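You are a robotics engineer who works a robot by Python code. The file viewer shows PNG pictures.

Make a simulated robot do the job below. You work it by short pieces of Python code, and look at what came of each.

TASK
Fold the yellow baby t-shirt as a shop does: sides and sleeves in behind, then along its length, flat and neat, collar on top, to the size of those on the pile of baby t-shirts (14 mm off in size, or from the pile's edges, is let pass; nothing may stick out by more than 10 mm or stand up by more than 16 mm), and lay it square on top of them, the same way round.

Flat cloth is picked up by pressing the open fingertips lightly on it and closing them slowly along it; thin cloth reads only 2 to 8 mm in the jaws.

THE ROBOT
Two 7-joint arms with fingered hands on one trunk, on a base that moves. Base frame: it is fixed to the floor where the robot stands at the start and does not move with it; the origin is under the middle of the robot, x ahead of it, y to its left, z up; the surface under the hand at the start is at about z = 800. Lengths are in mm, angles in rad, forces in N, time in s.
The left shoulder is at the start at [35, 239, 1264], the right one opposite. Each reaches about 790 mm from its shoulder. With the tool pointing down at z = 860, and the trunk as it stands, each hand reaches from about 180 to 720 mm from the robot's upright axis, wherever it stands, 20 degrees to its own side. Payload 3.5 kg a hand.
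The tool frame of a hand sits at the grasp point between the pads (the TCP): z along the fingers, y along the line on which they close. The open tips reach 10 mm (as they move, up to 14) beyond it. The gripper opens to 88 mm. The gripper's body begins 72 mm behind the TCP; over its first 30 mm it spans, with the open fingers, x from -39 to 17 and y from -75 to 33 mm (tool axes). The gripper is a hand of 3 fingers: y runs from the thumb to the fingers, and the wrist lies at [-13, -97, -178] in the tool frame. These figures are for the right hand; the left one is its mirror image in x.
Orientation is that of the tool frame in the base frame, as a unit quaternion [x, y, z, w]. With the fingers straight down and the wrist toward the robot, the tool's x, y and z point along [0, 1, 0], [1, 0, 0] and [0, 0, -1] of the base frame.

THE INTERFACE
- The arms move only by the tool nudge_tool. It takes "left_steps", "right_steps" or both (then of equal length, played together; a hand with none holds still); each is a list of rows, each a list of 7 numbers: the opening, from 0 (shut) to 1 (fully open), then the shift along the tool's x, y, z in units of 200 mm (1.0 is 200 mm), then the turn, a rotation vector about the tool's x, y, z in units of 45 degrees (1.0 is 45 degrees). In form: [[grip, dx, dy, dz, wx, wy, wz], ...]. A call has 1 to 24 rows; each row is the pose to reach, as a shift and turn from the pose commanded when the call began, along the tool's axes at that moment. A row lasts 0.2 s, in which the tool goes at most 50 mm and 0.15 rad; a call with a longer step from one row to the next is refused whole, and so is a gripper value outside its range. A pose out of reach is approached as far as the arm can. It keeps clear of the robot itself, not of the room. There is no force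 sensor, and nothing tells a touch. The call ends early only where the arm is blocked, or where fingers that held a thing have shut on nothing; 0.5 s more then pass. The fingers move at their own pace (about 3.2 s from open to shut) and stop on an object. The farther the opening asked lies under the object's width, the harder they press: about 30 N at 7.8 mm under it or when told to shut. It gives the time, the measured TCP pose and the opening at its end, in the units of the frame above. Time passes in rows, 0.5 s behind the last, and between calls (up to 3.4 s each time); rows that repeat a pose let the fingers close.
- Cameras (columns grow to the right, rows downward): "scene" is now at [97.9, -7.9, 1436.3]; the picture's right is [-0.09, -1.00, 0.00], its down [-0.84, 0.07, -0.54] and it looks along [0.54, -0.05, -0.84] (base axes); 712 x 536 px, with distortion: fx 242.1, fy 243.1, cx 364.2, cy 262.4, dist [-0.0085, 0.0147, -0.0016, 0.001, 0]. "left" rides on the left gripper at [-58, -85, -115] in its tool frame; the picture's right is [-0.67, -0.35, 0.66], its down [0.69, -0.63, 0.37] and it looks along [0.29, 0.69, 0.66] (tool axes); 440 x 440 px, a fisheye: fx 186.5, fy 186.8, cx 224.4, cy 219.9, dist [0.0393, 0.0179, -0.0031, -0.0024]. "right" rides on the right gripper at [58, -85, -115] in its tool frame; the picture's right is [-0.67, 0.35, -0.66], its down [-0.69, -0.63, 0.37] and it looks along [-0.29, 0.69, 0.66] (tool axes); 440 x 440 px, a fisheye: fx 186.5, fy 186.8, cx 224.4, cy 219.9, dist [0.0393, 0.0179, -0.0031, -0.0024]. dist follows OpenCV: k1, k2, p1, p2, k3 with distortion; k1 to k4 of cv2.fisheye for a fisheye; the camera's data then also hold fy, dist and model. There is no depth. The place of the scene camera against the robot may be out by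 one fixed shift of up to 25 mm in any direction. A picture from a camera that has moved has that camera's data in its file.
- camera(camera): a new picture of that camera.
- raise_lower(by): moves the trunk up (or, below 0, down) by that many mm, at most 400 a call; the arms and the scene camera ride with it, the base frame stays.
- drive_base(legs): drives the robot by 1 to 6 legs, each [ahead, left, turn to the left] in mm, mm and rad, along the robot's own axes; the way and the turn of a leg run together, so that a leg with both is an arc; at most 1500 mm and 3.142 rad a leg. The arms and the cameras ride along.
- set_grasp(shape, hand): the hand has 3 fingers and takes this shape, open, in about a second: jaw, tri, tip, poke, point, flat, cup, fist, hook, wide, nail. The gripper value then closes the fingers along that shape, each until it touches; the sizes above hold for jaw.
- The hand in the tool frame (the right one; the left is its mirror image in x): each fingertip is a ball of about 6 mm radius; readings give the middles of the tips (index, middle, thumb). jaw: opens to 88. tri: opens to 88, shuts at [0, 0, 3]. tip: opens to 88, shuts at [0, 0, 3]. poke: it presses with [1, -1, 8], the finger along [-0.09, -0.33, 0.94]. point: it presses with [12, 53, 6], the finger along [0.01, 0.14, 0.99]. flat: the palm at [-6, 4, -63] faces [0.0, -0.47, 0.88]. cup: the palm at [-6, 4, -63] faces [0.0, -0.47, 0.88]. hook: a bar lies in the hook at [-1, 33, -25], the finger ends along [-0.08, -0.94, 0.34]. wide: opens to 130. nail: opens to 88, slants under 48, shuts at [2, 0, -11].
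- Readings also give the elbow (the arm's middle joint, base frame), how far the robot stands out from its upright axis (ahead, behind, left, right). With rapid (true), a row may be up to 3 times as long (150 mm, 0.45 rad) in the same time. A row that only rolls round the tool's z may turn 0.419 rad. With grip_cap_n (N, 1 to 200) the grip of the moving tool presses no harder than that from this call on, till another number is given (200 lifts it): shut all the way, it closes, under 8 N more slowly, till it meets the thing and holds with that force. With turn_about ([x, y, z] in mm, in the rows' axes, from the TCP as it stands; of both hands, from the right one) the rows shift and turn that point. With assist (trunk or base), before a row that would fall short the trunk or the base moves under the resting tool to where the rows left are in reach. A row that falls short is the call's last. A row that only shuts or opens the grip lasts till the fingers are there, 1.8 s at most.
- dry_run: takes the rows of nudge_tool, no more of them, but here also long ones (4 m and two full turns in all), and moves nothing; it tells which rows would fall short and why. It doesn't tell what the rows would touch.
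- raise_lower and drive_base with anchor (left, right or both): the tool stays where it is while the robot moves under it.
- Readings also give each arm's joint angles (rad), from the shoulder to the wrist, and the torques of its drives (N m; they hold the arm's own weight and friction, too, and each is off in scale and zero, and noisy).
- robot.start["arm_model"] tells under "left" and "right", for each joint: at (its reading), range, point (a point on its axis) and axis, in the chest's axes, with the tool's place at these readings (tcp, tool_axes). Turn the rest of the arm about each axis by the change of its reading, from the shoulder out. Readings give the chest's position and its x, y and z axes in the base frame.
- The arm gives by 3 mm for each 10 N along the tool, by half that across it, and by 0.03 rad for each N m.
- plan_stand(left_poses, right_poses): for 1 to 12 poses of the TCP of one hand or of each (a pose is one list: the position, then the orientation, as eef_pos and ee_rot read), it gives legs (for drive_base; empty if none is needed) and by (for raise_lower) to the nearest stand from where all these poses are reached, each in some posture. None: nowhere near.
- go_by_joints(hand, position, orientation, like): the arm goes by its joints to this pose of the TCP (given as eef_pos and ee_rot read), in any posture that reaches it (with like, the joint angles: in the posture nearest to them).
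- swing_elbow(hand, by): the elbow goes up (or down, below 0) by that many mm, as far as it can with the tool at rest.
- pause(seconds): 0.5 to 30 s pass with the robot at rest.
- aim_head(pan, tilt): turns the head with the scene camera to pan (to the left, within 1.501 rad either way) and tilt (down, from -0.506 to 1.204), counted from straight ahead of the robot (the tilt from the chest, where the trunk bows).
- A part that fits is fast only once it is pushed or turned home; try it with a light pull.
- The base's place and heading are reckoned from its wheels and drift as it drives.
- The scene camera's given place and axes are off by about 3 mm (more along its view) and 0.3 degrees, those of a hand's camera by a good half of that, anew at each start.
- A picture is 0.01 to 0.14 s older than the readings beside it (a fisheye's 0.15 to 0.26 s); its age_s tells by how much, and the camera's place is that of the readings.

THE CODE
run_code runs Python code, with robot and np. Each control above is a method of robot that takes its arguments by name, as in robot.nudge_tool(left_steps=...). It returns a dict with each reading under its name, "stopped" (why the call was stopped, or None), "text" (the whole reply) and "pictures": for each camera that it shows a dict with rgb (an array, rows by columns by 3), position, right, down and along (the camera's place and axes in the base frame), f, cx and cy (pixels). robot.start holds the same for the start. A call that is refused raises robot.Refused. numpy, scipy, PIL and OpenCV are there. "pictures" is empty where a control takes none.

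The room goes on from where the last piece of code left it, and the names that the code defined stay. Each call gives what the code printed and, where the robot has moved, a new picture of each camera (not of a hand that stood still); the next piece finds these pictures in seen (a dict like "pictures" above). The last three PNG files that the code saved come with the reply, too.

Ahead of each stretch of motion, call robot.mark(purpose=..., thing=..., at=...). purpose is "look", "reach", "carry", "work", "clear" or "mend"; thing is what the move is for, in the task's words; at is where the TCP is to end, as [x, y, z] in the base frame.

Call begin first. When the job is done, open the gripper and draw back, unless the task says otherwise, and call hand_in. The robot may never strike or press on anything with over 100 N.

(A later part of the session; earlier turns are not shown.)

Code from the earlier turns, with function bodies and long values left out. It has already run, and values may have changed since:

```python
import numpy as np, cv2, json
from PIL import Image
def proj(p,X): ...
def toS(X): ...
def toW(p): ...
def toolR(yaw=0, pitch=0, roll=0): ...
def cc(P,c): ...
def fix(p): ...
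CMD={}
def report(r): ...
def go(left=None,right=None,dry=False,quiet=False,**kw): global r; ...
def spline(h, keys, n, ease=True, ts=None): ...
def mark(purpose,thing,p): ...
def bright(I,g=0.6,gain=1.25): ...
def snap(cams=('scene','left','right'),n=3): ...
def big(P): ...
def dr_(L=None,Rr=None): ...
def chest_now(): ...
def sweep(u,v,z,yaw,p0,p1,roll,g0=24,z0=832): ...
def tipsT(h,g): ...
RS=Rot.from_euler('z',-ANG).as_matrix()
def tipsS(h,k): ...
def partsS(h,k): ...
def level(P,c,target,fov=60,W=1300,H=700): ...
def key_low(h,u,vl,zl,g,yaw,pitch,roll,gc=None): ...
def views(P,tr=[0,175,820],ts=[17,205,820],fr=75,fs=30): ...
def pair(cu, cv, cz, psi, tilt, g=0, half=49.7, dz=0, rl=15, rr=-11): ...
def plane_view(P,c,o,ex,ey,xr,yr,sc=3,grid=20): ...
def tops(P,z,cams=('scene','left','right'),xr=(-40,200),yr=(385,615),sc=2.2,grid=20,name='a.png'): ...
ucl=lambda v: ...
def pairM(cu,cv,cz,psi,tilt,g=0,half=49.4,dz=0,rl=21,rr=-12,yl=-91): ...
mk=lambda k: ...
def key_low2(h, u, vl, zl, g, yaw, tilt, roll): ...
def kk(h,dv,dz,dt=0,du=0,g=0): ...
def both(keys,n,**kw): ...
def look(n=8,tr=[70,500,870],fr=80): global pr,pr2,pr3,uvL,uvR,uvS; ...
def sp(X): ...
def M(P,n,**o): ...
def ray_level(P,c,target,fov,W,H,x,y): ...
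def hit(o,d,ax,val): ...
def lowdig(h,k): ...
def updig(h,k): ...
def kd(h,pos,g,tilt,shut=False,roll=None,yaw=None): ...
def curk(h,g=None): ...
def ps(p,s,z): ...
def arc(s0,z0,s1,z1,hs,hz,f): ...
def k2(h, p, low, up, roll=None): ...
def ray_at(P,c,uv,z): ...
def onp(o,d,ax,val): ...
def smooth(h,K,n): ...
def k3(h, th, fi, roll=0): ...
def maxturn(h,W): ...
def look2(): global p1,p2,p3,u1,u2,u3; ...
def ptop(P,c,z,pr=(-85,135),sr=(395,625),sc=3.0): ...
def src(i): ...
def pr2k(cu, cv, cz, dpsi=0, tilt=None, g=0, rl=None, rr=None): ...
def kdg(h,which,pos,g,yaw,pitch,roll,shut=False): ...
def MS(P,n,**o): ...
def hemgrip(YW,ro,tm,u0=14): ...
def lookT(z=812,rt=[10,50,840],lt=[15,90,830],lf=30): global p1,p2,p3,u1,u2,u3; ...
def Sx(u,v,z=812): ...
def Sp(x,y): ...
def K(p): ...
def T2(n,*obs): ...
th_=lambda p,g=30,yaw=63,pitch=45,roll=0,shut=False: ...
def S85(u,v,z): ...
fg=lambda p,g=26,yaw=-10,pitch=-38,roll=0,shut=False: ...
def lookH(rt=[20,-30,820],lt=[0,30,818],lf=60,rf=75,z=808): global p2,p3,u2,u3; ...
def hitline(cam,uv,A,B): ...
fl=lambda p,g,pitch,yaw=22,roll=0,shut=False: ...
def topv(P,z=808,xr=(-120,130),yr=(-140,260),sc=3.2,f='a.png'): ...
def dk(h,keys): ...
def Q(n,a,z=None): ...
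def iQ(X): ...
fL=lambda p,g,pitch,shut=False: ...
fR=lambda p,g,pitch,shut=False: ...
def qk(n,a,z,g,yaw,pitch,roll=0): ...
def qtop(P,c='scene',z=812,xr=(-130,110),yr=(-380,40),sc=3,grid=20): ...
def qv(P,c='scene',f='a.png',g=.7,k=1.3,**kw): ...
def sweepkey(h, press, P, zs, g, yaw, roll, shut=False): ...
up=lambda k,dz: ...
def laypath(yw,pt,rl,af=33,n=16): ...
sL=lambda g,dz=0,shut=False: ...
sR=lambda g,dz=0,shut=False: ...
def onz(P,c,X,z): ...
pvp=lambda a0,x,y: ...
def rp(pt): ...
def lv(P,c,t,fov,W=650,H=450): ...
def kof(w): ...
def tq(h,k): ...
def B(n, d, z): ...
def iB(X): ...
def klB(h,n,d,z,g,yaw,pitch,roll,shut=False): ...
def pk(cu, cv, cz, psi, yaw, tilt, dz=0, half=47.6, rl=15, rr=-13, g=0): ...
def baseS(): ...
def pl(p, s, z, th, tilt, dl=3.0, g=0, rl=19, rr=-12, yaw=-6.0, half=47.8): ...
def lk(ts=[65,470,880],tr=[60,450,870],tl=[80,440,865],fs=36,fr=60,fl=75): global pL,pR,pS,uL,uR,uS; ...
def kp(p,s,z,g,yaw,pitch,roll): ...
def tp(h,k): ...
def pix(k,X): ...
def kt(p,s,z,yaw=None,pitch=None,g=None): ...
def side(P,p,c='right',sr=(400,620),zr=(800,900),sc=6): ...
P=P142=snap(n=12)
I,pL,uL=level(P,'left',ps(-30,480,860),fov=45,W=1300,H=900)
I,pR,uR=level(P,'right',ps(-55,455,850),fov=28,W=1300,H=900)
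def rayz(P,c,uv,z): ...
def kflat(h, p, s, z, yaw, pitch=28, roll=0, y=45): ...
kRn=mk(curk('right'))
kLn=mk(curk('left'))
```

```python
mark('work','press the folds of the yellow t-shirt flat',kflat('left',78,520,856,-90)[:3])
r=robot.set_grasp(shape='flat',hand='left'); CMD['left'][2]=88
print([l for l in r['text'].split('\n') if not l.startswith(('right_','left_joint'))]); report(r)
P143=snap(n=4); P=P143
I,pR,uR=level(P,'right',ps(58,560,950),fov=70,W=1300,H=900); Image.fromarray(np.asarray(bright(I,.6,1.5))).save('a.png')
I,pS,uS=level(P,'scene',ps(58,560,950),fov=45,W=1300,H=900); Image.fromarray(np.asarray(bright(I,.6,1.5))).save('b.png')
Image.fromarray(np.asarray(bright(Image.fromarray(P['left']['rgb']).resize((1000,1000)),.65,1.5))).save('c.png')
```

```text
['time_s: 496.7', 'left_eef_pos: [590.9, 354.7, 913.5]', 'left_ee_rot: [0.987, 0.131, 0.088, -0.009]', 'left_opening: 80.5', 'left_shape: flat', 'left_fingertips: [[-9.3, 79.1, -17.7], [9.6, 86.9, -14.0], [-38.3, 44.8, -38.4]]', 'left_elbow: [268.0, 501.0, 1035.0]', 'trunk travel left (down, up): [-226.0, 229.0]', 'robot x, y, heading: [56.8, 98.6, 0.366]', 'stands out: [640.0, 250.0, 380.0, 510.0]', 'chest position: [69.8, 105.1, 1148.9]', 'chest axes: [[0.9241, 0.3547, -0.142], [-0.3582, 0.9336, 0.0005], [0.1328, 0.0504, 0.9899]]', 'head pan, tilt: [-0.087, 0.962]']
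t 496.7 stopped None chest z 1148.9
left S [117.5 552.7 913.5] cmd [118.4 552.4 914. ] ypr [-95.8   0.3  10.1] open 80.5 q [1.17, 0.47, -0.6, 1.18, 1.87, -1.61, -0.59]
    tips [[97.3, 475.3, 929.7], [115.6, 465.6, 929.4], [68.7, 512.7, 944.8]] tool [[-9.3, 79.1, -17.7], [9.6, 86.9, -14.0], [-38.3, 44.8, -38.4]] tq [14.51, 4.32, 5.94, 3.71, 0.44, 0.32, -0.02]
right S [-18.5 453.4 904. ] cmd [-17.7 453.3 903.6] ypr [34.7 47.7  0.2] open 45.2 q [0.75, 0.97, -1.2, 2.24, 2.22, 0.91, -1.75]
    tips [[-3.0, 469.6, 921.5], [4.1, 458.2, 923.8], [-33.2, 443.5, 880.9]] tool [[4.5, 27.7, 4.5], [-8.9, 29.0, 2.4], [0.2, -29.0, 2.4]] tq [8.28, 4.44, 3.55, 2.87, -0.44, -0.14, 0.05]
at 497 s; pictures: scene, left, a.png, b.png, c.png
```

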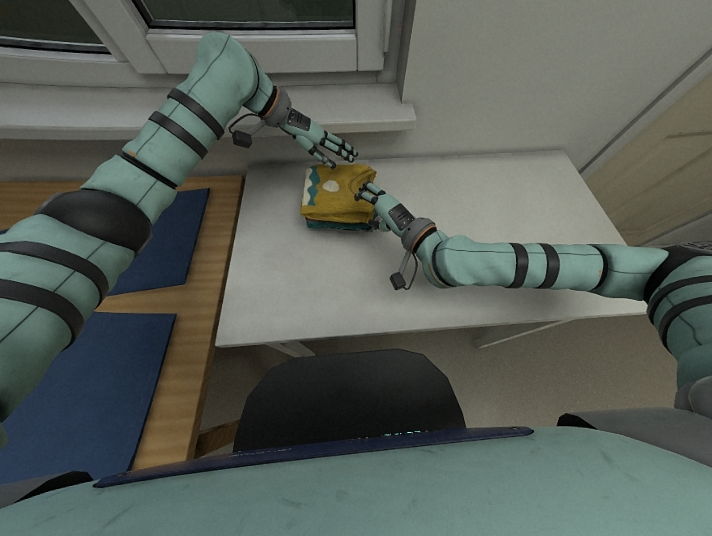

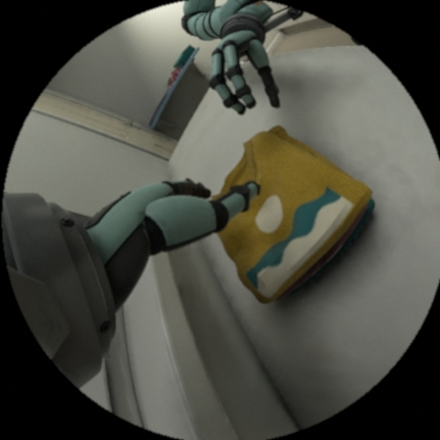

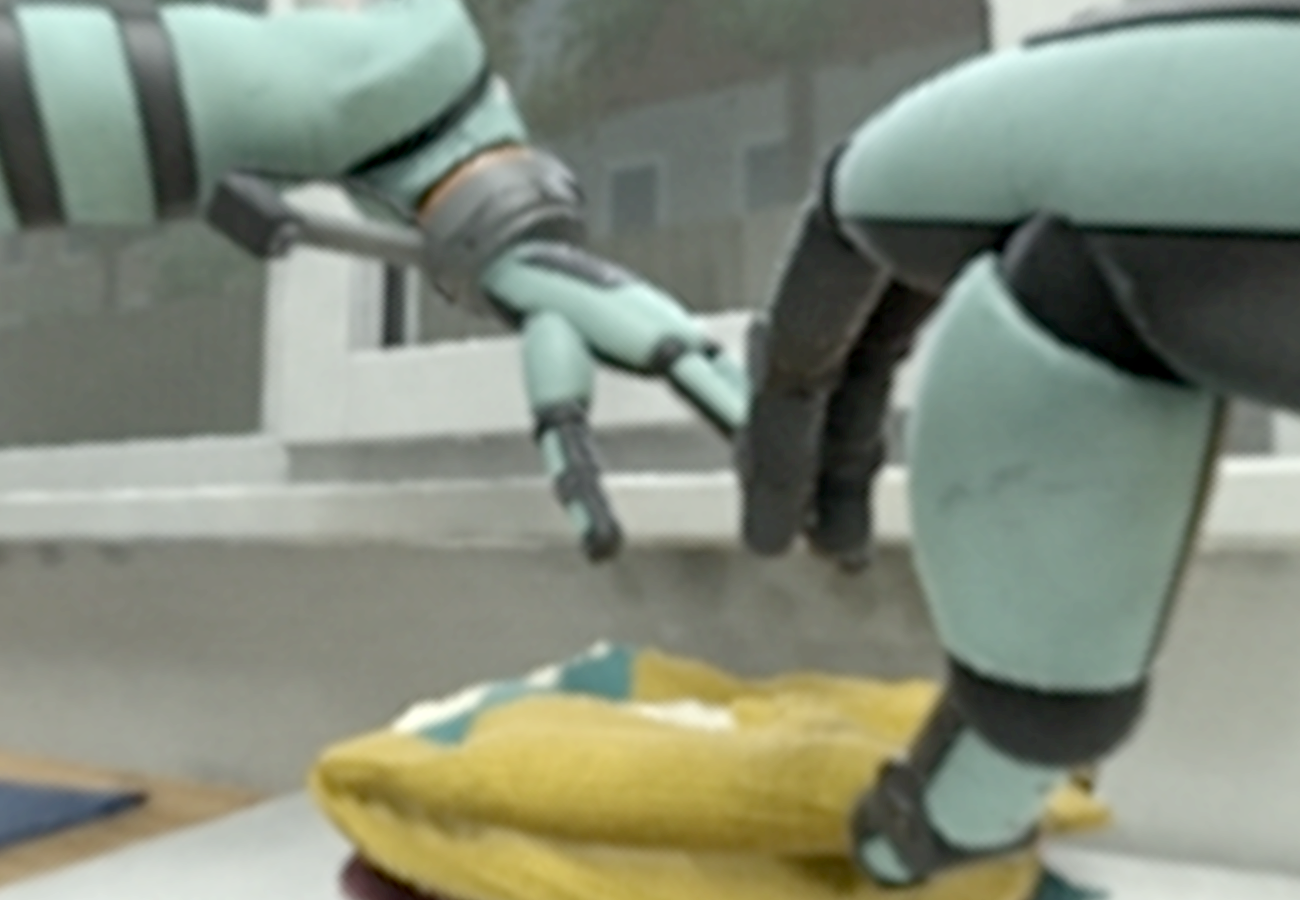

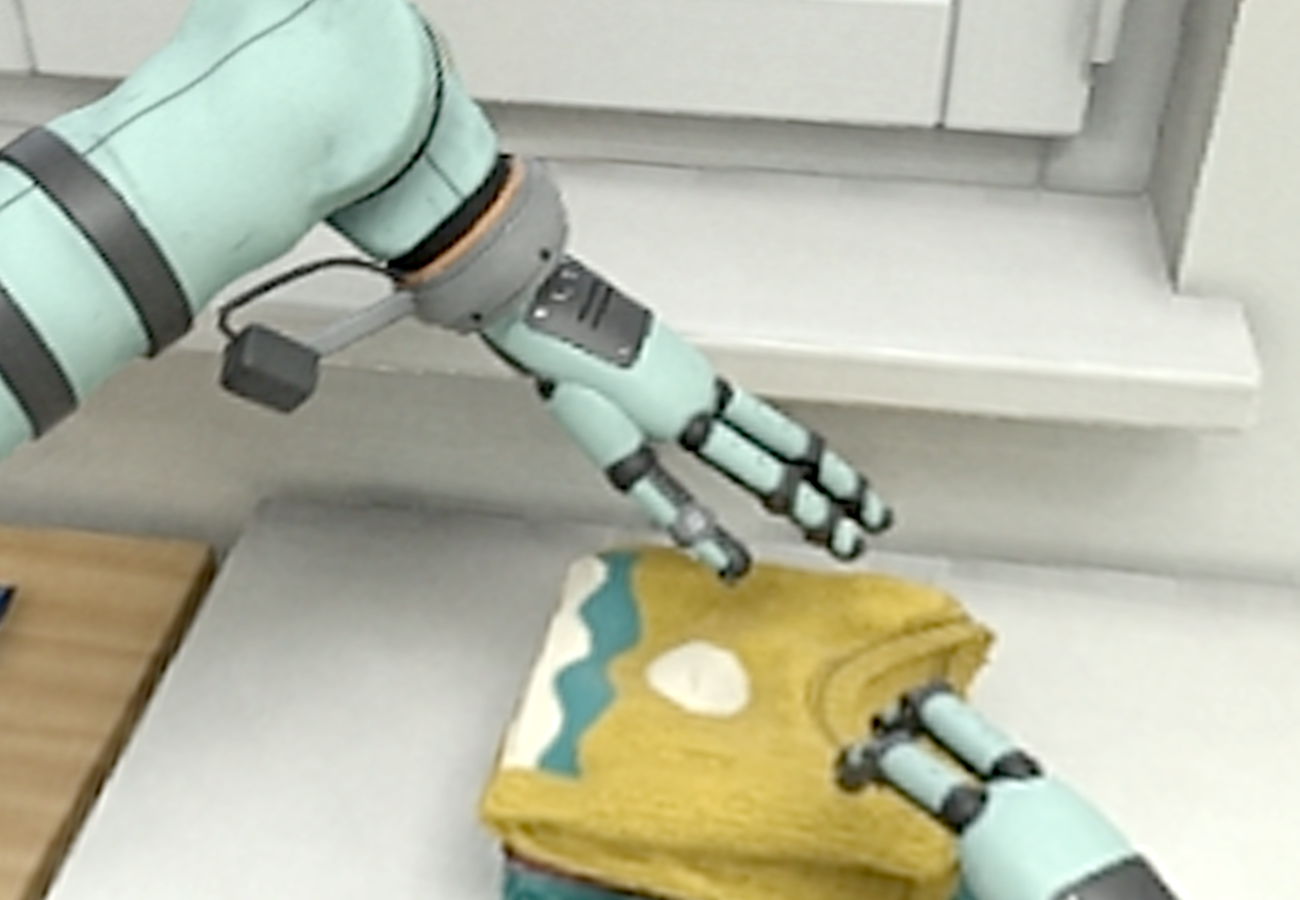

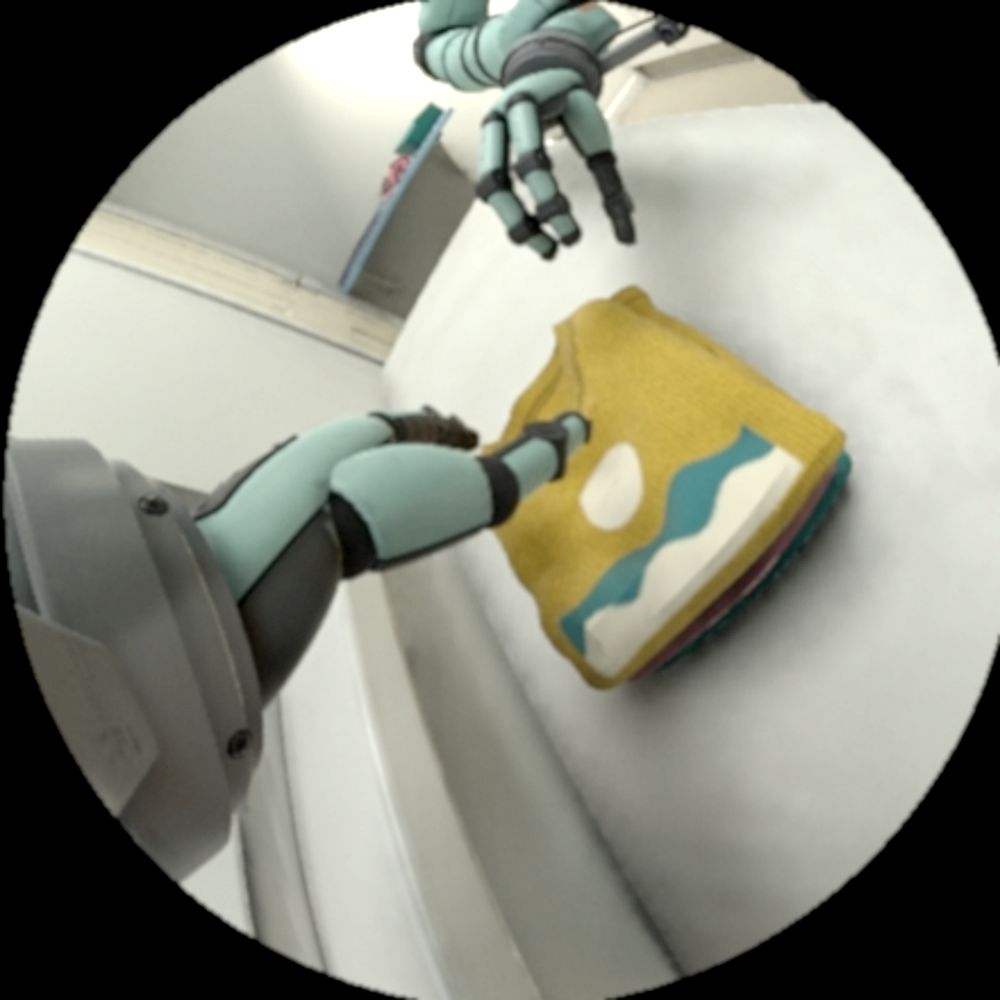

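```python
TIP={'left':np.array([9.6,86.9,-14.]),'right':np.array([-9.6,86.9,-14.])}
def kf(h,p,s,z,yaw,pitch=32,roll=0):
    R=RS@toolR(yaw=yaw,pitch=pitch,roll=roll); return tuple(ps(p,s,z)-R@TIP[h])+(88,yaw,pitch,roll)
def fl(h,k):
    R=RS@toolR(yaw=k[4],pitch=k[5],roll=k[6]); m=1 if h=='left' else -1
    return [sp(np.array(k[:3])+R@(np.array(t)*[m,1,1])).round().tolist() for t in ([-9.3,79.1,-17.7],[9.6,86.9,-14],[-38.3,44.8,-38.4],[6,4,-63],[13,-97,-178],[-58,-85,-115])]
r=robot.set_grasp(shape='flat',hand='right'); CMD['right'][2]=88; print(r['right_fingertips'])
kl=[kf('left',80,466,922,-89,18,4),kf('left',90,462,896,-84)]
kr=[kf('right',-26,535,945,62,39),kf('right',-23,580,898,84)]
L=spline('left',kl,10,ts=[0,.55,1]); Rr=spline('right',kr,10,ts=[0,.55,1])
for a,b in zip(L,Rr): print(fl('left',kof(a))[1:5],fl('right',kof(b))[1:5])
print(maxturn('left',L),maxturn('right',Rr))
kpl,kpr=kf('left',90,462,857,-84),kf('right',-23,580,857,84)
print(fl('left',kpl),fl('right',kpr))
t=dr_(L+[mk(kpl)],Rr+[mk(kpr)]); print(t)
if t.startswith('every row') and max(maxturn('left',L),maxturn('right',Rr))<.149:
    mark('work','press the side folds of the yellow t-shirt flat',(np.array(kpl[:3])+kpr[:3])/2)
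    go(L,Rr)
    P144=lk(ts=[70,510,885],tr=ps(0,500,880),tl=ps(40,520,880),fs=50,fr=90,fl=90)
```

```text
[[9.0, 77.1, -16.1], [-8.6, 83.0, -10.4], [40.0, 44.3, -38.5]]
[[67.0, 474.0, 930.0], [15.0, 516.0, 945.0], [54.0, 558.0, 975.0], [40.0, 662.0, 1086.0]] [[-25.0, 479.0, 976.0], [-91.0, 482.0, 961.0], [-94.0, 418.0, 948.0], [-199.0, 307.0, 952.0]]
[[69.0, 472.0, 930.0], [17.0, 514.0, 944.0], [55.0, 558.0, 971.0], [42.0, 668.0, 1077.0]] [[-25.0, 489.0, 972.0], [-92.0, 486.0, 959.0], [-90.0, 422.0, 947.0], [-187.0, 304.0, 955.0]]
[[72.0, 470.0, 929.0], [19.0, 511.0, 941.0], [57.0, 558.0, 965.0], [43.0, 674.0, 1065.0]] [[-25.0, 501.0, 966.0], [-92.0, 492.0, 954.0], [-84.0, 428.0, 944.0], [-170.0, 302.0, 956.0]]
[[75.0, 468.0, 927.0], [22.0, 509.0, 937.0], [59.0, 558.0, 957.0], [44.0, 680.0, 1048.0]] [[-25.0, 515.0, 958.0], [-91.0, 498.0, 948.0], [-76.0, 436.0, 939.0], [-148.0, 301.0, 957.0]]
[[79.0, 467.0, 924.0], [24.0, 507.0, 931.0], [61.0, 558.0, 947.0], [44.0, 687.0, 1029.0]] [[-26.0, 530.0, 949.0], [-89.0, 506.0, 940.0], [-68.0, 444.0, 933.0], [-124.0, 304.0, 957.0]]
[[82.0, 465.0, 919.0], [27.0, 505.0, 924.0], [62.0, 558.0, 935.0], [44.0, 692.0, 1008.0]] [[-26.0, 544.0, 938.0], [-87.0, 512.0, 932.0], [-59.0, 454.0, 926.0], [-98.0, 309.0, 956.0]]
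[[85.0, 464.0, 913.0], [29.0, 503.0, 916.0], [64.0, 557.0, 923.0], [43.0, 696.0, 986.0]] [[-26.0, 557.0, 926.0], [-83.0, 519.0, 921.0], [-49.0, 463.0, 918.0], [-72.0, 316.0, 952.0]]
[[87.0, 463.0, 906.0], [31.0, 501.0, 907.0], [65.0, 557.0, 911.0], [43.0, 698.0, 965.0]] [[-25.0, 567.0, 914.0], [-78.0, 524.0, 911.0], [-39.0, 472.0, 909.0], [-49.0, 324.0, 947.0]]
[[89.0, 462.0, 900.0], [32.0, 500.0, 900.0], [66.0, 556.0, 901.0], [42.0, 699.0, 949.0]] [[-24.0, 575.0, 905.0], [-74.0, 528.0, 902.0], [-32.0, 479.0, 901.0], [-31.0, 332.0, 943.0]]
[[90.0, 462.0, 896.0], [33.0, 499.0, 894.0], [66.0, 555.0, 894.0], [42.0, 700.0, 938.0]] [[-23.0, 580.0, 898.0], [-71.0, 531.0, 896.0], [-26.0, 484.0, 896.0], [-19.0, 337.0, 940.0]]
0.08126147833593969 0.11952608364465966
[[70.0, 466.0, 856.0], [90.0, 462.0, 857.0], [33.0, 499.0, 855.0], [66.0, 555.0, 855.0], [42.0, 700.0, 899.0], [-18.0, 642.0, 852.0]] [[-42.0, 571.0, 856.0], [-23.0, 580.0, 857.0], [-71.0, 531.0, 855.0], [-26.0, 484.0, 855.0], [-19.0, 337.0, 899.0], [-90.0, 380.0, 852.0]]
every row is in reach
["left joints allow a turn about the tool's z of: [0.175, -3.316]", "right joints allow a turn about the tool's z of: [1.222, -3.491]"]
t 500.7 stopped None chest z 1148.8
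left S [122.4 514.7 837.3] cmd [122.9 514.5 838.1] ypr [-83.9  32.   -0. ] open 0.0 q [0.98, 0.26, -0.33, 0.82, 2.08, -1.38, -1.04]
    tips [[118.1, 456.1, 898.0], [138.5, 449.4, 897.5], [90.2, 491.1, 894.7]] tool [[-10.4, 81.2, -20.9], [9.2, 88.4, -15.8], [-34.5, 47.4, -38.0]] tq [13.64, 4.01, 3.76, 5.5, 0.66, 0.26, 0.01]
right S [ 22.8 513.6 840.5] cmd [ 23.3 514.2 840.1] ypr [83.9 32.   0.1] open 0.0 q [1.02, 0.73, -1.14, 1.48, 2.48, -0.62, -1.2]
    tips [[18.5, 571.7, 901.6], [38.9, 579.2, 900.8], [-9.2, 536.4, 898.6]] tool [[10.5, 81.0, -21.4], [-9.0, 88.8, -15.7], [34.3, 47.2, -39.0]] tq [12.61, 4.55, 4.96, 1.97, 0.23, 0.1, 0.0]
at 501 s; pictures: scene, right, left, a.png, b.png, c.png
```

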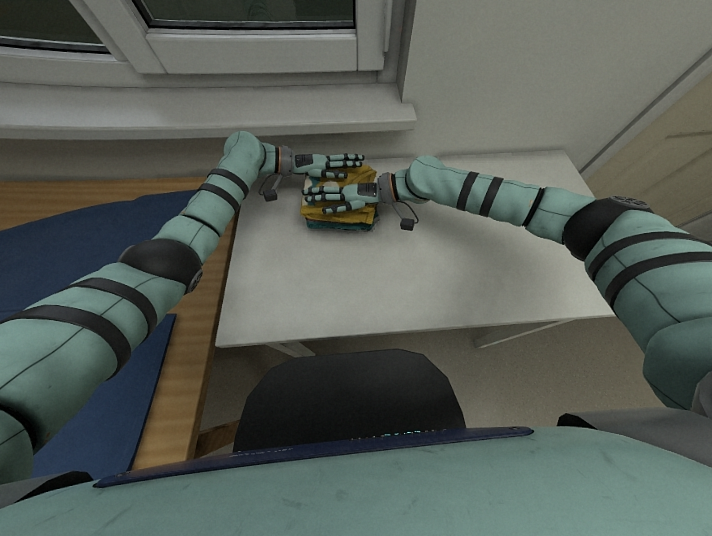

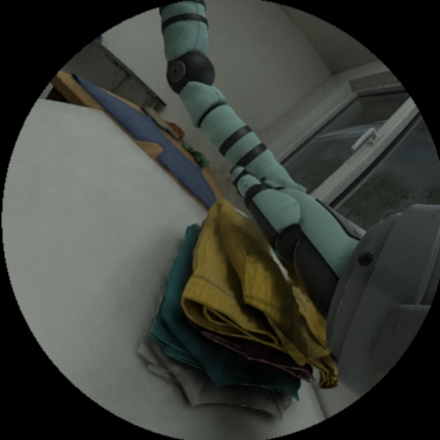

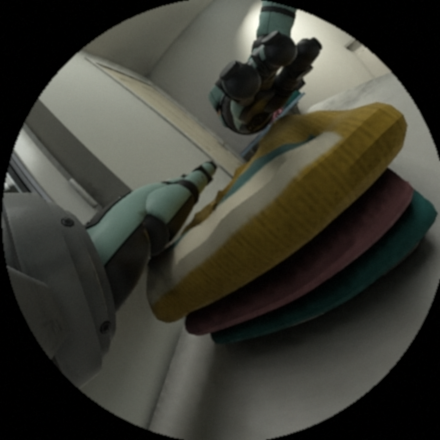

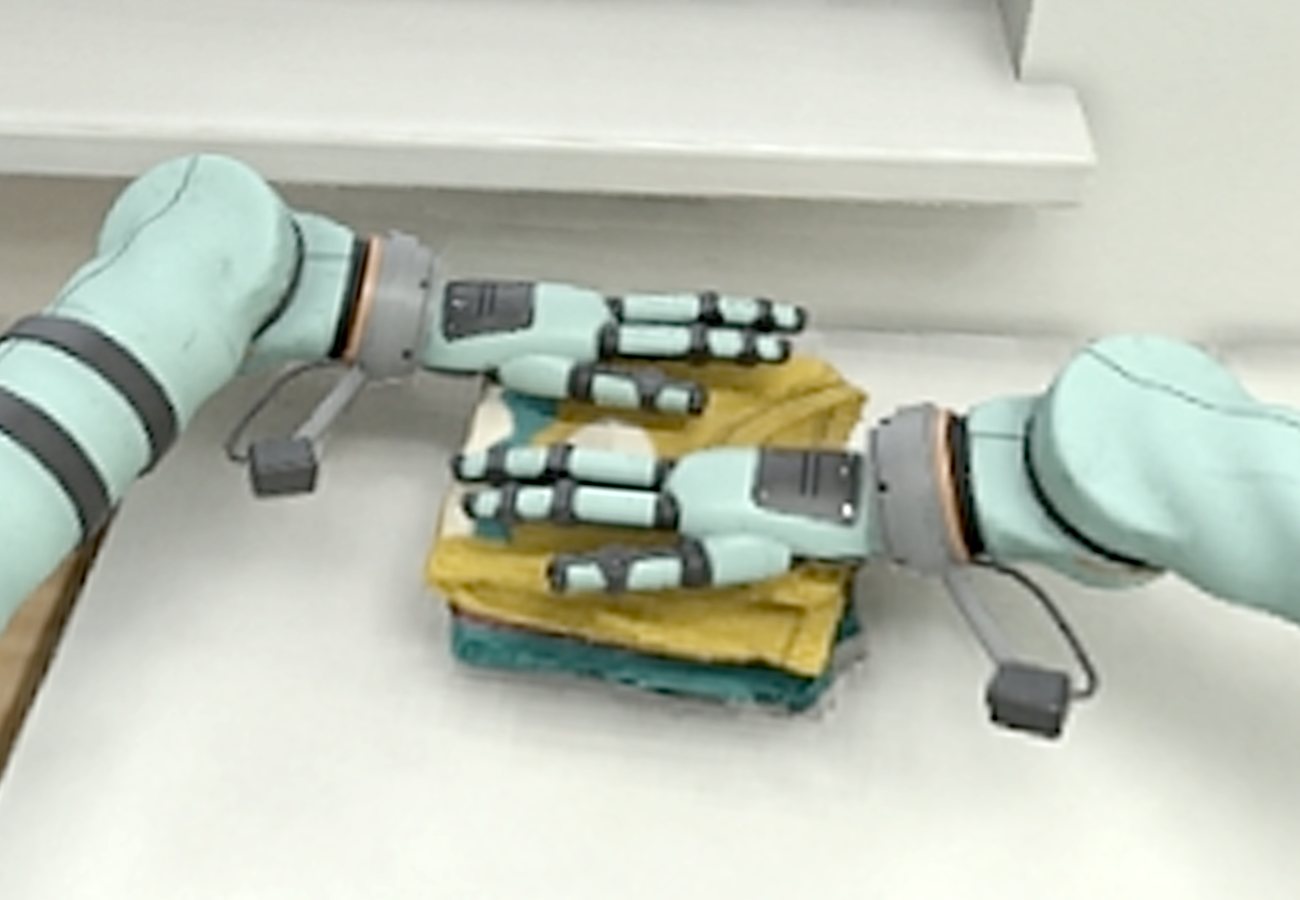

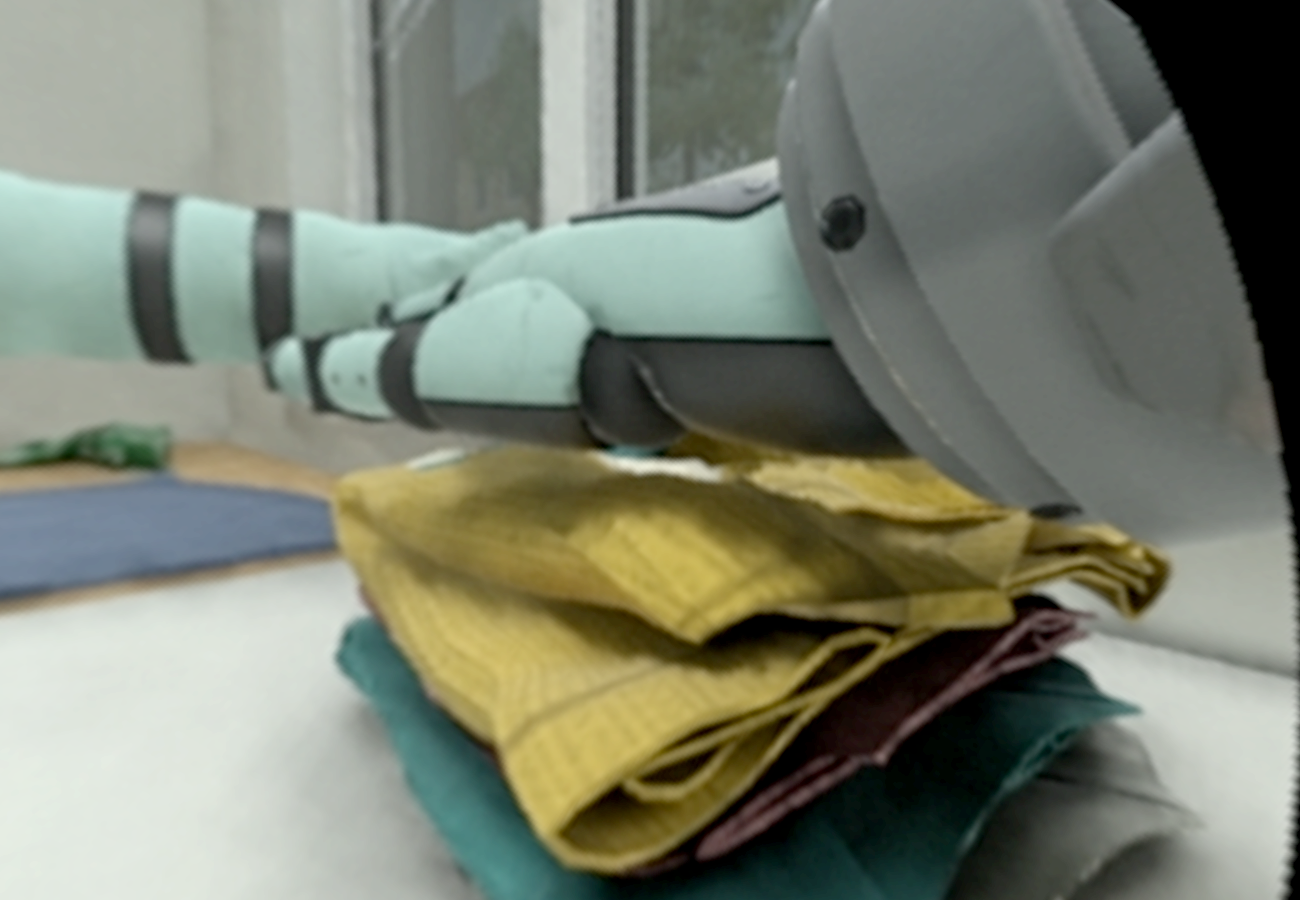

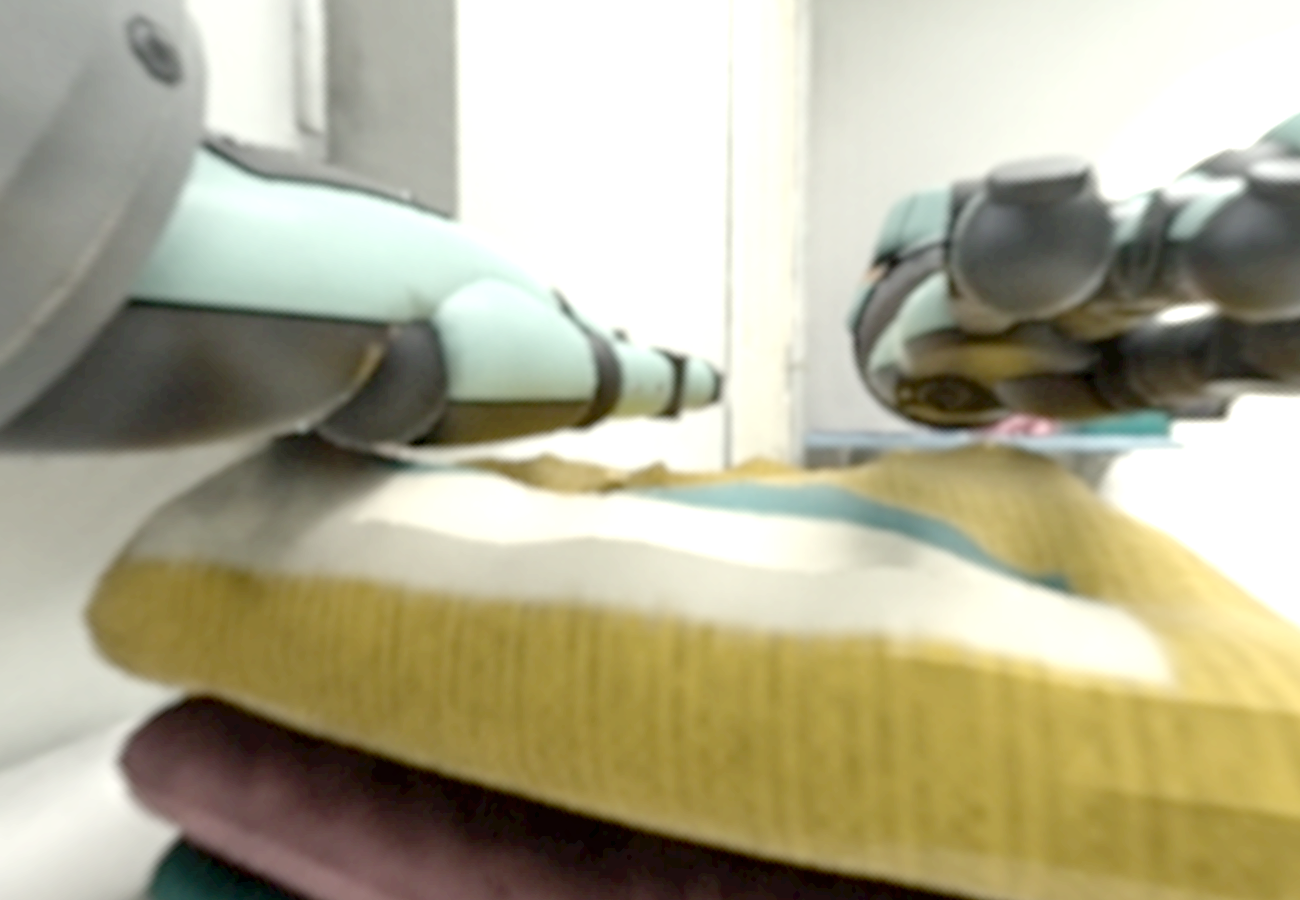

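```python
kl=[kf('left',90,462,878,-84,29),kf('left',90,462,855,-84,28)]
kr=[kf('right',-23,580,879,84,29),kf('right',-23,580,854,84,28)]
L=spline('left',kl,6); Rr=spline('right',kr,6)
L+=[L[-1]]; Rr+=[Rr[-1]]
t=dr_(L,Rr); print(t)
if t.startswith('every row'):
    go(L,Rr)
    P145=lk(ts=[70,510,865],tr=ps(-20,480,855),tl=ps(40,560,855),fs=45,fr=100,fl=100)
```

```text
every row is in reach
["left joints allow a turn about the tool's z of: [0.175, -3.142]", "right joints allow a turn about the tool's z of: [1.222, -3.491]"]
t 502.5 stopped None chest z 1148.8
left S [122.2 518.8 801.5] cmd [122.5 518.3 801.8] ypr [-83.8  28.1   0. ] open 0.0 q [1.0, 0.23, -0.34, 0.69, 2.04, -1.37, -1.13]
    tips [[118.5, 456.3, 858.2], [138.8, 448.9, 858.9], [90.8, 492.0, 859.8]] tool [[-10.4, 81.2, -20.9], [9.0, 89.9, -17.0], [-34.1, 48.0, -40.5]] tq [12.66, 3.32, 3.17, 4.96, 0.35, 0.14, 0.0]
right S [ 22.5 509.3 801. ] cmd [ 22.9 510.3 800.8] ypr [84.2 27.8 -0.1] open 0.0 q [1.0, 0.69, -1.18, 1.4, 2.43, -0.63, -1.2]
    tips [[18.3, 571.7, 857.7], [38.7, 579.2, 856.3], [-9.3, 536.3, 857.5]] tool [[10.5, 81.0, -21.4], [-9.0, 88.8, -15.7], [34.3, 47.2, -39.0]] tq [13.39, 4.81, 3.96, 1.72, 0.08, 0.13, 0.03]
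at 503 s; pictures: scene, right, left, a.png, b.png, c.png
```

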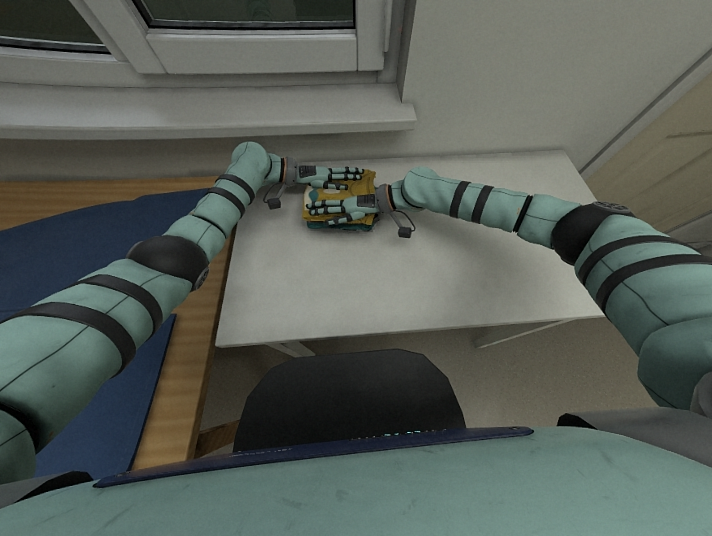

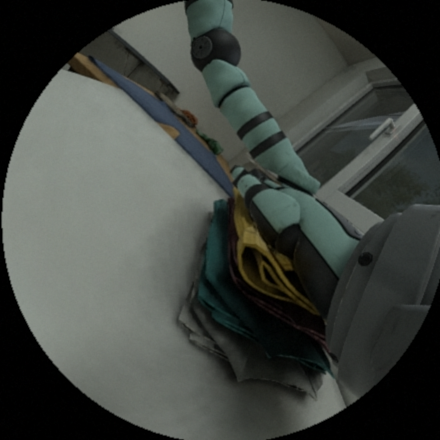

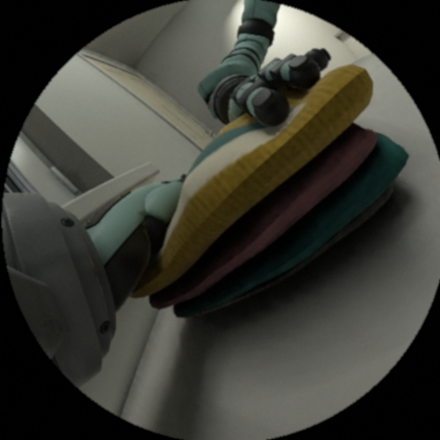

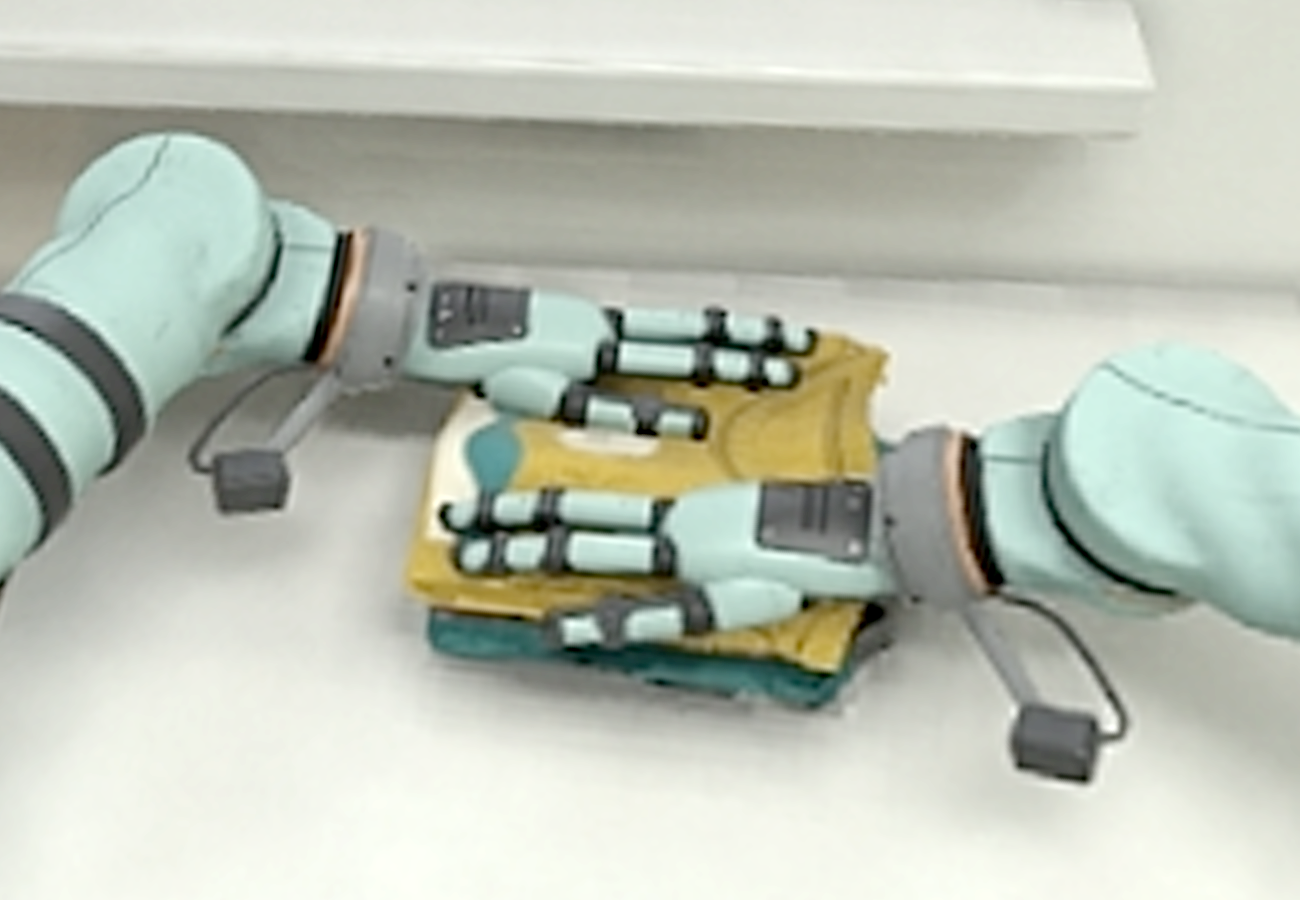

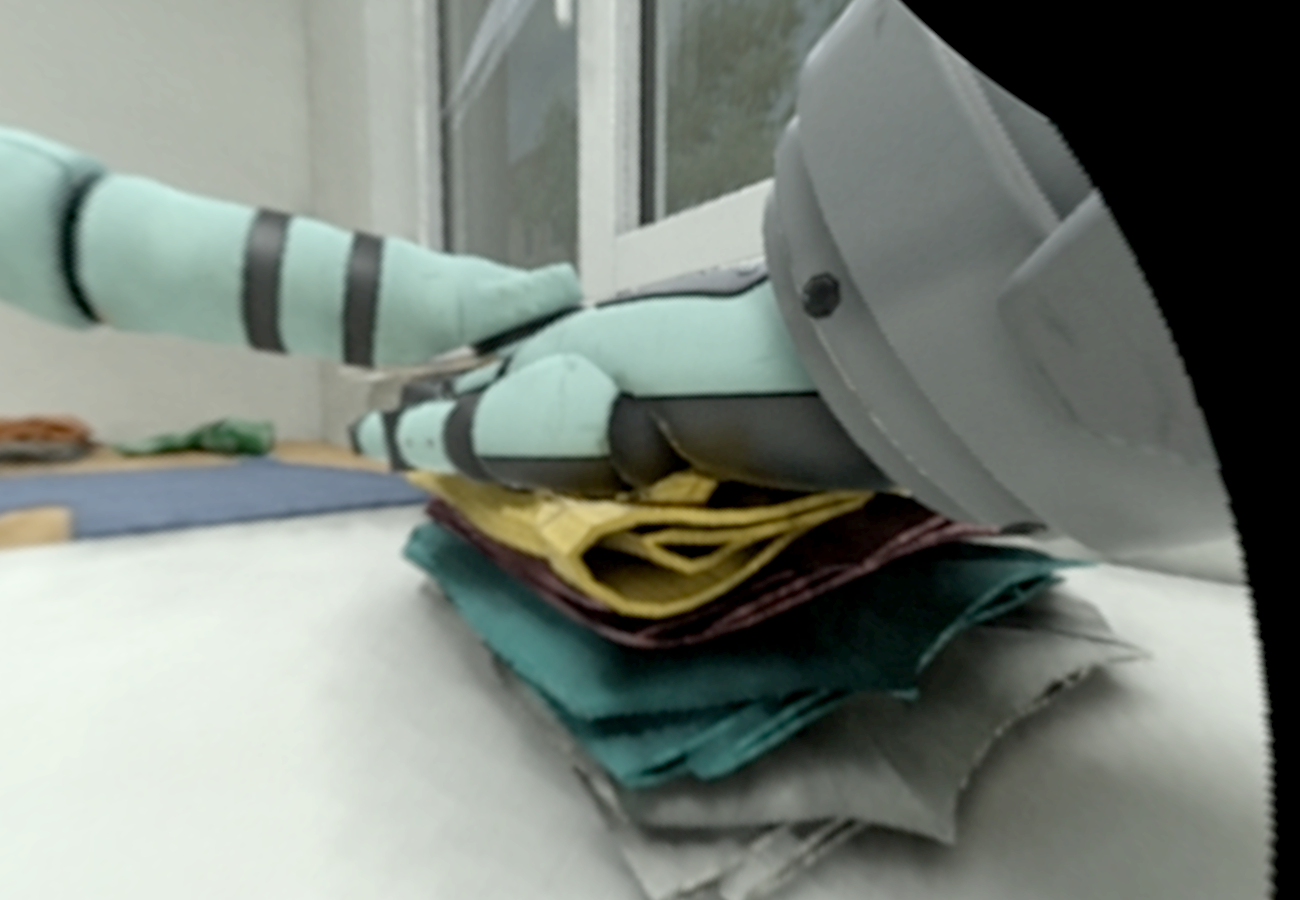

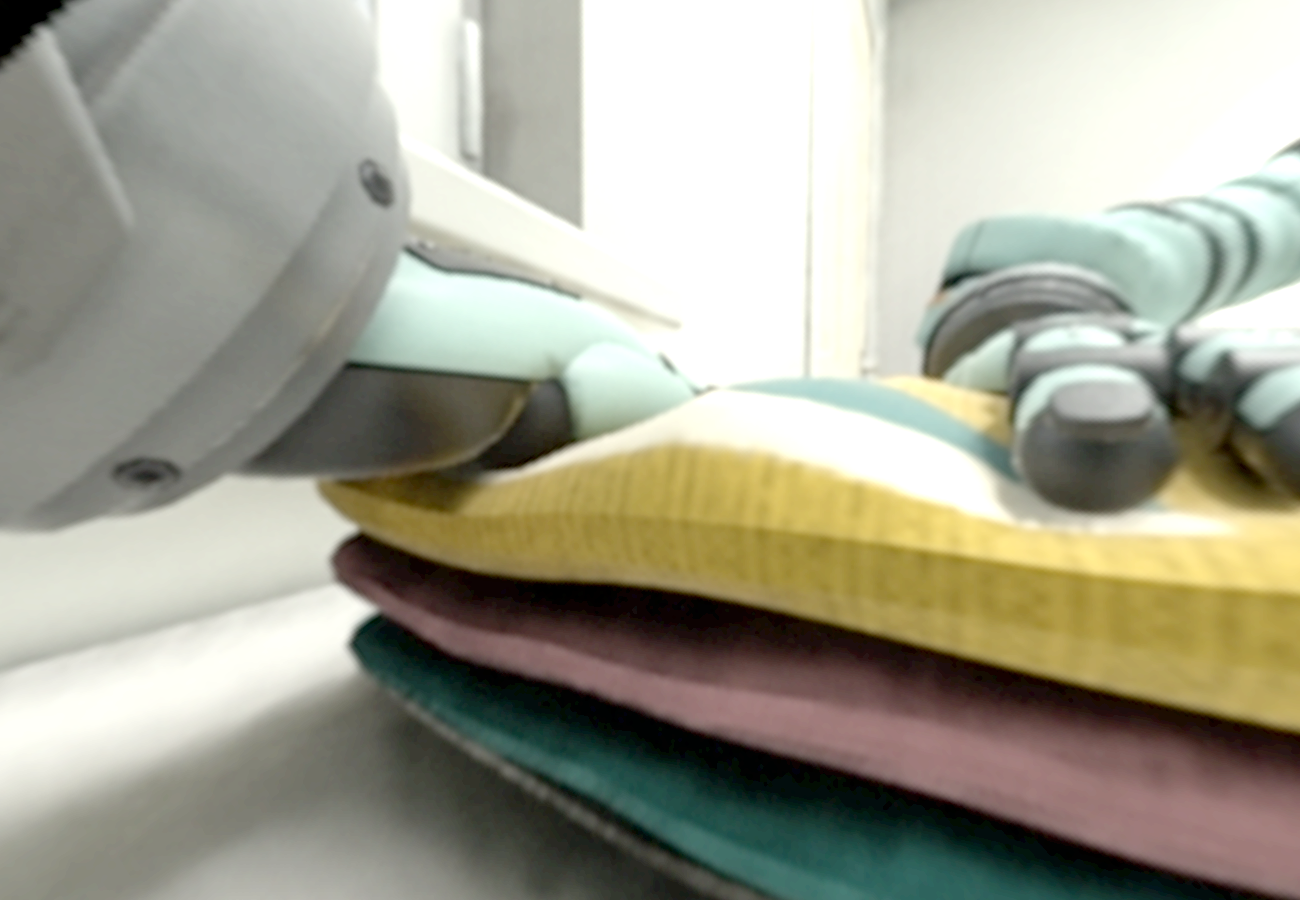

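```python
kl=[kf('left',90,463,896,-83,28),kf('left',88,520,915,-52,28),kf('left',82,590,903,-6,28)]
kr=[kf('right',-23,578,896,84,28),kf('right',-38,505,912,78,28),kf('right',-62,432,903,68,28)]
ts=[0,.2,.55,1]
L=spline('left',kl,16,ts=ts,ease=False); Rr=spline('right',kr,16,ts=ts,ease=False)
for a,b in zip(L,Rr): print(fl('left',kof(a))[1:],fl('right',kof(b))[1:3])
print(maxturn('left',L),maxturn('right',Rr))
t=dr_(L+[mk(kf('left',82,590,855,-6,28))],Rr+[Rr[-1]]); print(t)
```

```text
[[90.0, 462.0, 871.0], [33.0, 499.0, 873.0], [66.0, 555.0, 875.0], [42.0, 697.0, 929.0], [-18.0, 642.0, 879.0]] [[-23.0, 580.0, 871.0], [-71.0, 531.0, 872.0]]
[[90.0, 462.0, 885.0], [33.0, 499.0, 887.0], [66.0, 556.0, 889.0], [41.0, 697.0, 943.0], [-20.0, 642.0, 893.0]] [[-23.0, 579.0, 885.0], [-71.0, 530.0, 887.0]]
[[90.0, 463.0, 895.0], [32.0, 499.0, 896.0], [65.0, 556.0, 899.0], [39.0, 697.0, 953.0], [-21.0, 642.0, 903.0]] [[-23.0, 578.0, 895.0], [-71.0, 529.0, 897.0]]
[[90.0, 465.0, 900.0], [31.0, 500.0, 902.0], [62.0, 558.0, 905.0], [33.0, 698.0, 959.0], [-26.0, 641.0, 909.0]] [[-24.0, 574.0, 900.0], [-71.0, 526.0, 902.0]]
[[90.0, 473.0, 905.0], [28.0, 504.0, 907.0], [55.0, 563.0, 910.0], [15.0, 701.0, 964.0], [-39.0, 640.0, 914.0]] [[-26.0, 564.0, 904.0], [-74.0, 516.0, 906.0]]
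[[89.0, 485.0, 910.0], [25.0, 508.0, 911.0], [45.0, 570.0, 914.0], [-9.0, 703.0, 968.0], [-56.0, 637.0, 918.0]] [[-28.0, 549.0, 908.0], [-78.0, 502.0, 909.0]]
[[88.0, 498.0, 913.0], [22.0, 514.0, 914.0], [34.0, 578.0, 917.0], [-36.0, 703.0, 971.0], [-74.0, 631.0, 921.0]] [[-32.0, 532.0, 910.0], [-82.0, 486.0, 912.0]]
[[88.0, 511.0, 914.0], [20.0, 519.0, 916.0], [24.0, 584.0, 919.0], [-60.0, 699.0, 973.0], [-90.0, 623.0, 923.0]] [[-35.0, 516.0, 912.0], [-87.0, 471.0, 913.0]]
[[88.0, 522.0, 915.0], [20.0, 522.0, 917.0], [17.0, 587.0, 919.0], [-80.0, 692.0, 974.0], [-101.0, 614.0, 924.0]] [[-39.0, 503.0, 912.0], [-91.0, 459.0, 914.0]]
[[88.0, 531.0, 915.0], [21.0, 524.0, 917.0], [11.0, 589.0, 919.0], [-96.0, 683.0, 973.0], [-109.0, 603.0, 923.0]] [[-42.0, 492.0, 912.0], [-95.0, 449.0, 914.0]]
[[88.0, 541.0, 914.0], [22.0, 527.0, 916.0], [5.0, 590.0, 919.0], [-112.0, 673.0, 973.0], [-116.0, 591.0, 923.0]] [[-45.0, 481.0, 912.0], [-99.0, 440.0, 913.0]]
[[88.0, 551.0, 914.0], [23.0, 530.0, 915.0], [0.0, 591.0, 918.0], [-125.0, 660.0, 972.0], [-120.0, 579.0, 922.0]] [[-48.0, 470.0, 911.0], [-104.0, 430.0, 913.0]]
[[87.0, 562.0, 912.0], [25.0, 533.0, 914.0], [-5.0, 591.0, 916.0], [-137.0, 646.0, 971.0], [-123.0, 565.0, 921.0]] [[-51.0, 460.0, 910.0], [-108.0, 422.0, 912.0]]
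[[86.0, 572.0, 910.0], [28.0, 536.0, 912.0], [-9.0, 590.0, 914.0], [-146.0, 630.0, 968.0], [-124.0, 551.0, 918.0]] [[-55.0, 450.0, 908.0], [-112.0, 413.0, 910.0]]
[[84.0, 581.0, 907.0], [30.0, 539.0, 909.0], [-12.0, 589.0, 911.0], [-153.0, 612.0, 965.0], [-122.0, 537.0, 916.0]] [[-58.0, 441.0, 906.0], [-117.0, 406.0, 908.0]]
[[82.0, 590.0, 903.0], [34.0, 542.0, 905.0], [-14.0, 586.0, 907.0], [-157.0, 593.0, 962.0], [-117.0, 522.0, 912.0]] [[-62.0, 432.0, 903.0], [-121.0, 398.0, 905.0]]
0.12386220177043296 0.026939313147285402
every row is in reach
at 503 s; pictures: scene
```

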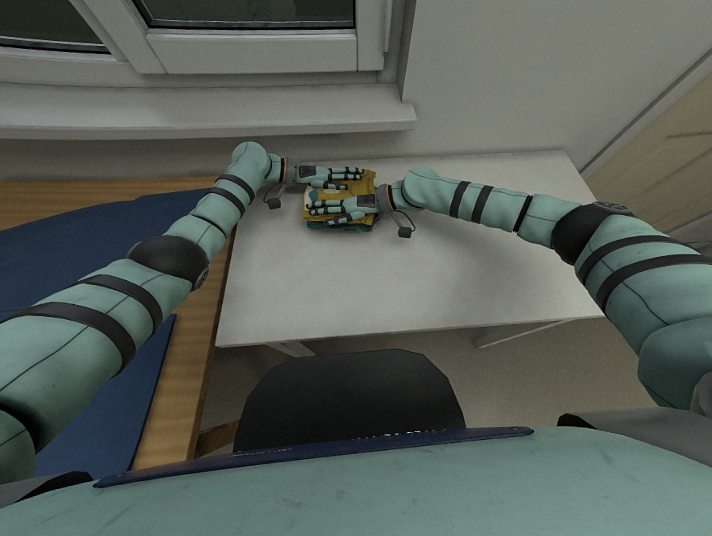

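```python
kpe=kf('left',82,590,856,-6,28)
mark('work','press the fold end of the yellow t-shirt flat',kpe[:3])
go(L,Rr)
P146=lk(ts=[60,495,860],tr=ps(10,480,860),tl=ps(20,520,865),fs=32,fr=55,fl=100); P=P146
for c in P: print(c,sp(toS(cc(P,c)['position'])))
```

```text
["left joints allow a turn about the tool's z of: [6.109, -0.175]", "right joints allow a turn about the tool's z of: [1.396, -5.236]"]
t 506.9 stopped None chest z 1148.5
left S [ 73.1 575.8 849.4] cmd [ 74.5 575.5 849.8] ypr [-6.  27.8 -0.2] open 0.0 q [0.38, 0.08, -0.41, 1.88, 0.01, -1.2, 0.83]
    tips [[133.8, 559.0, 905.8], [145.3, 577.3, 906.3], [93.0, 539.6, 907.7]] tool [[-10.4, 81.2, -20.9], [9.0, 89.9, -17.0], [-34.1, 48.0, -40.5]] tq [7.54, -0.64, 2.24, 6.08, 0.0, 0.35, -0.03]
right S [-51.1 373.8 850.5] cmd [-50.2 374.7 849.8] ypr [68.2 28.  -0. ] open 0.0 q [0.78, 1.27, -1.14, 2.04, 2.32, -0.22, -1.15]
    tips [[-38.0, 434.8, 907.4], [-16.3, 436.4, 906.1], [-74.2, 407.8, 908.3]] tool [[10.5, 81.0, -21.4], [-9.0, 88.8, -15.7], [34.1, 47.4, -40.3]] tq [8.58, 6.56, 4.41, 1.59, 0.14, 0.02, 0.02]
scene [-383.4  449.8 1293.6]
left [-120.3  524.2  909. ]
right [-184.2  256.4  913.9]
at 507 s; pictures: scene, right, left, a.png, b.png, c.png
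```

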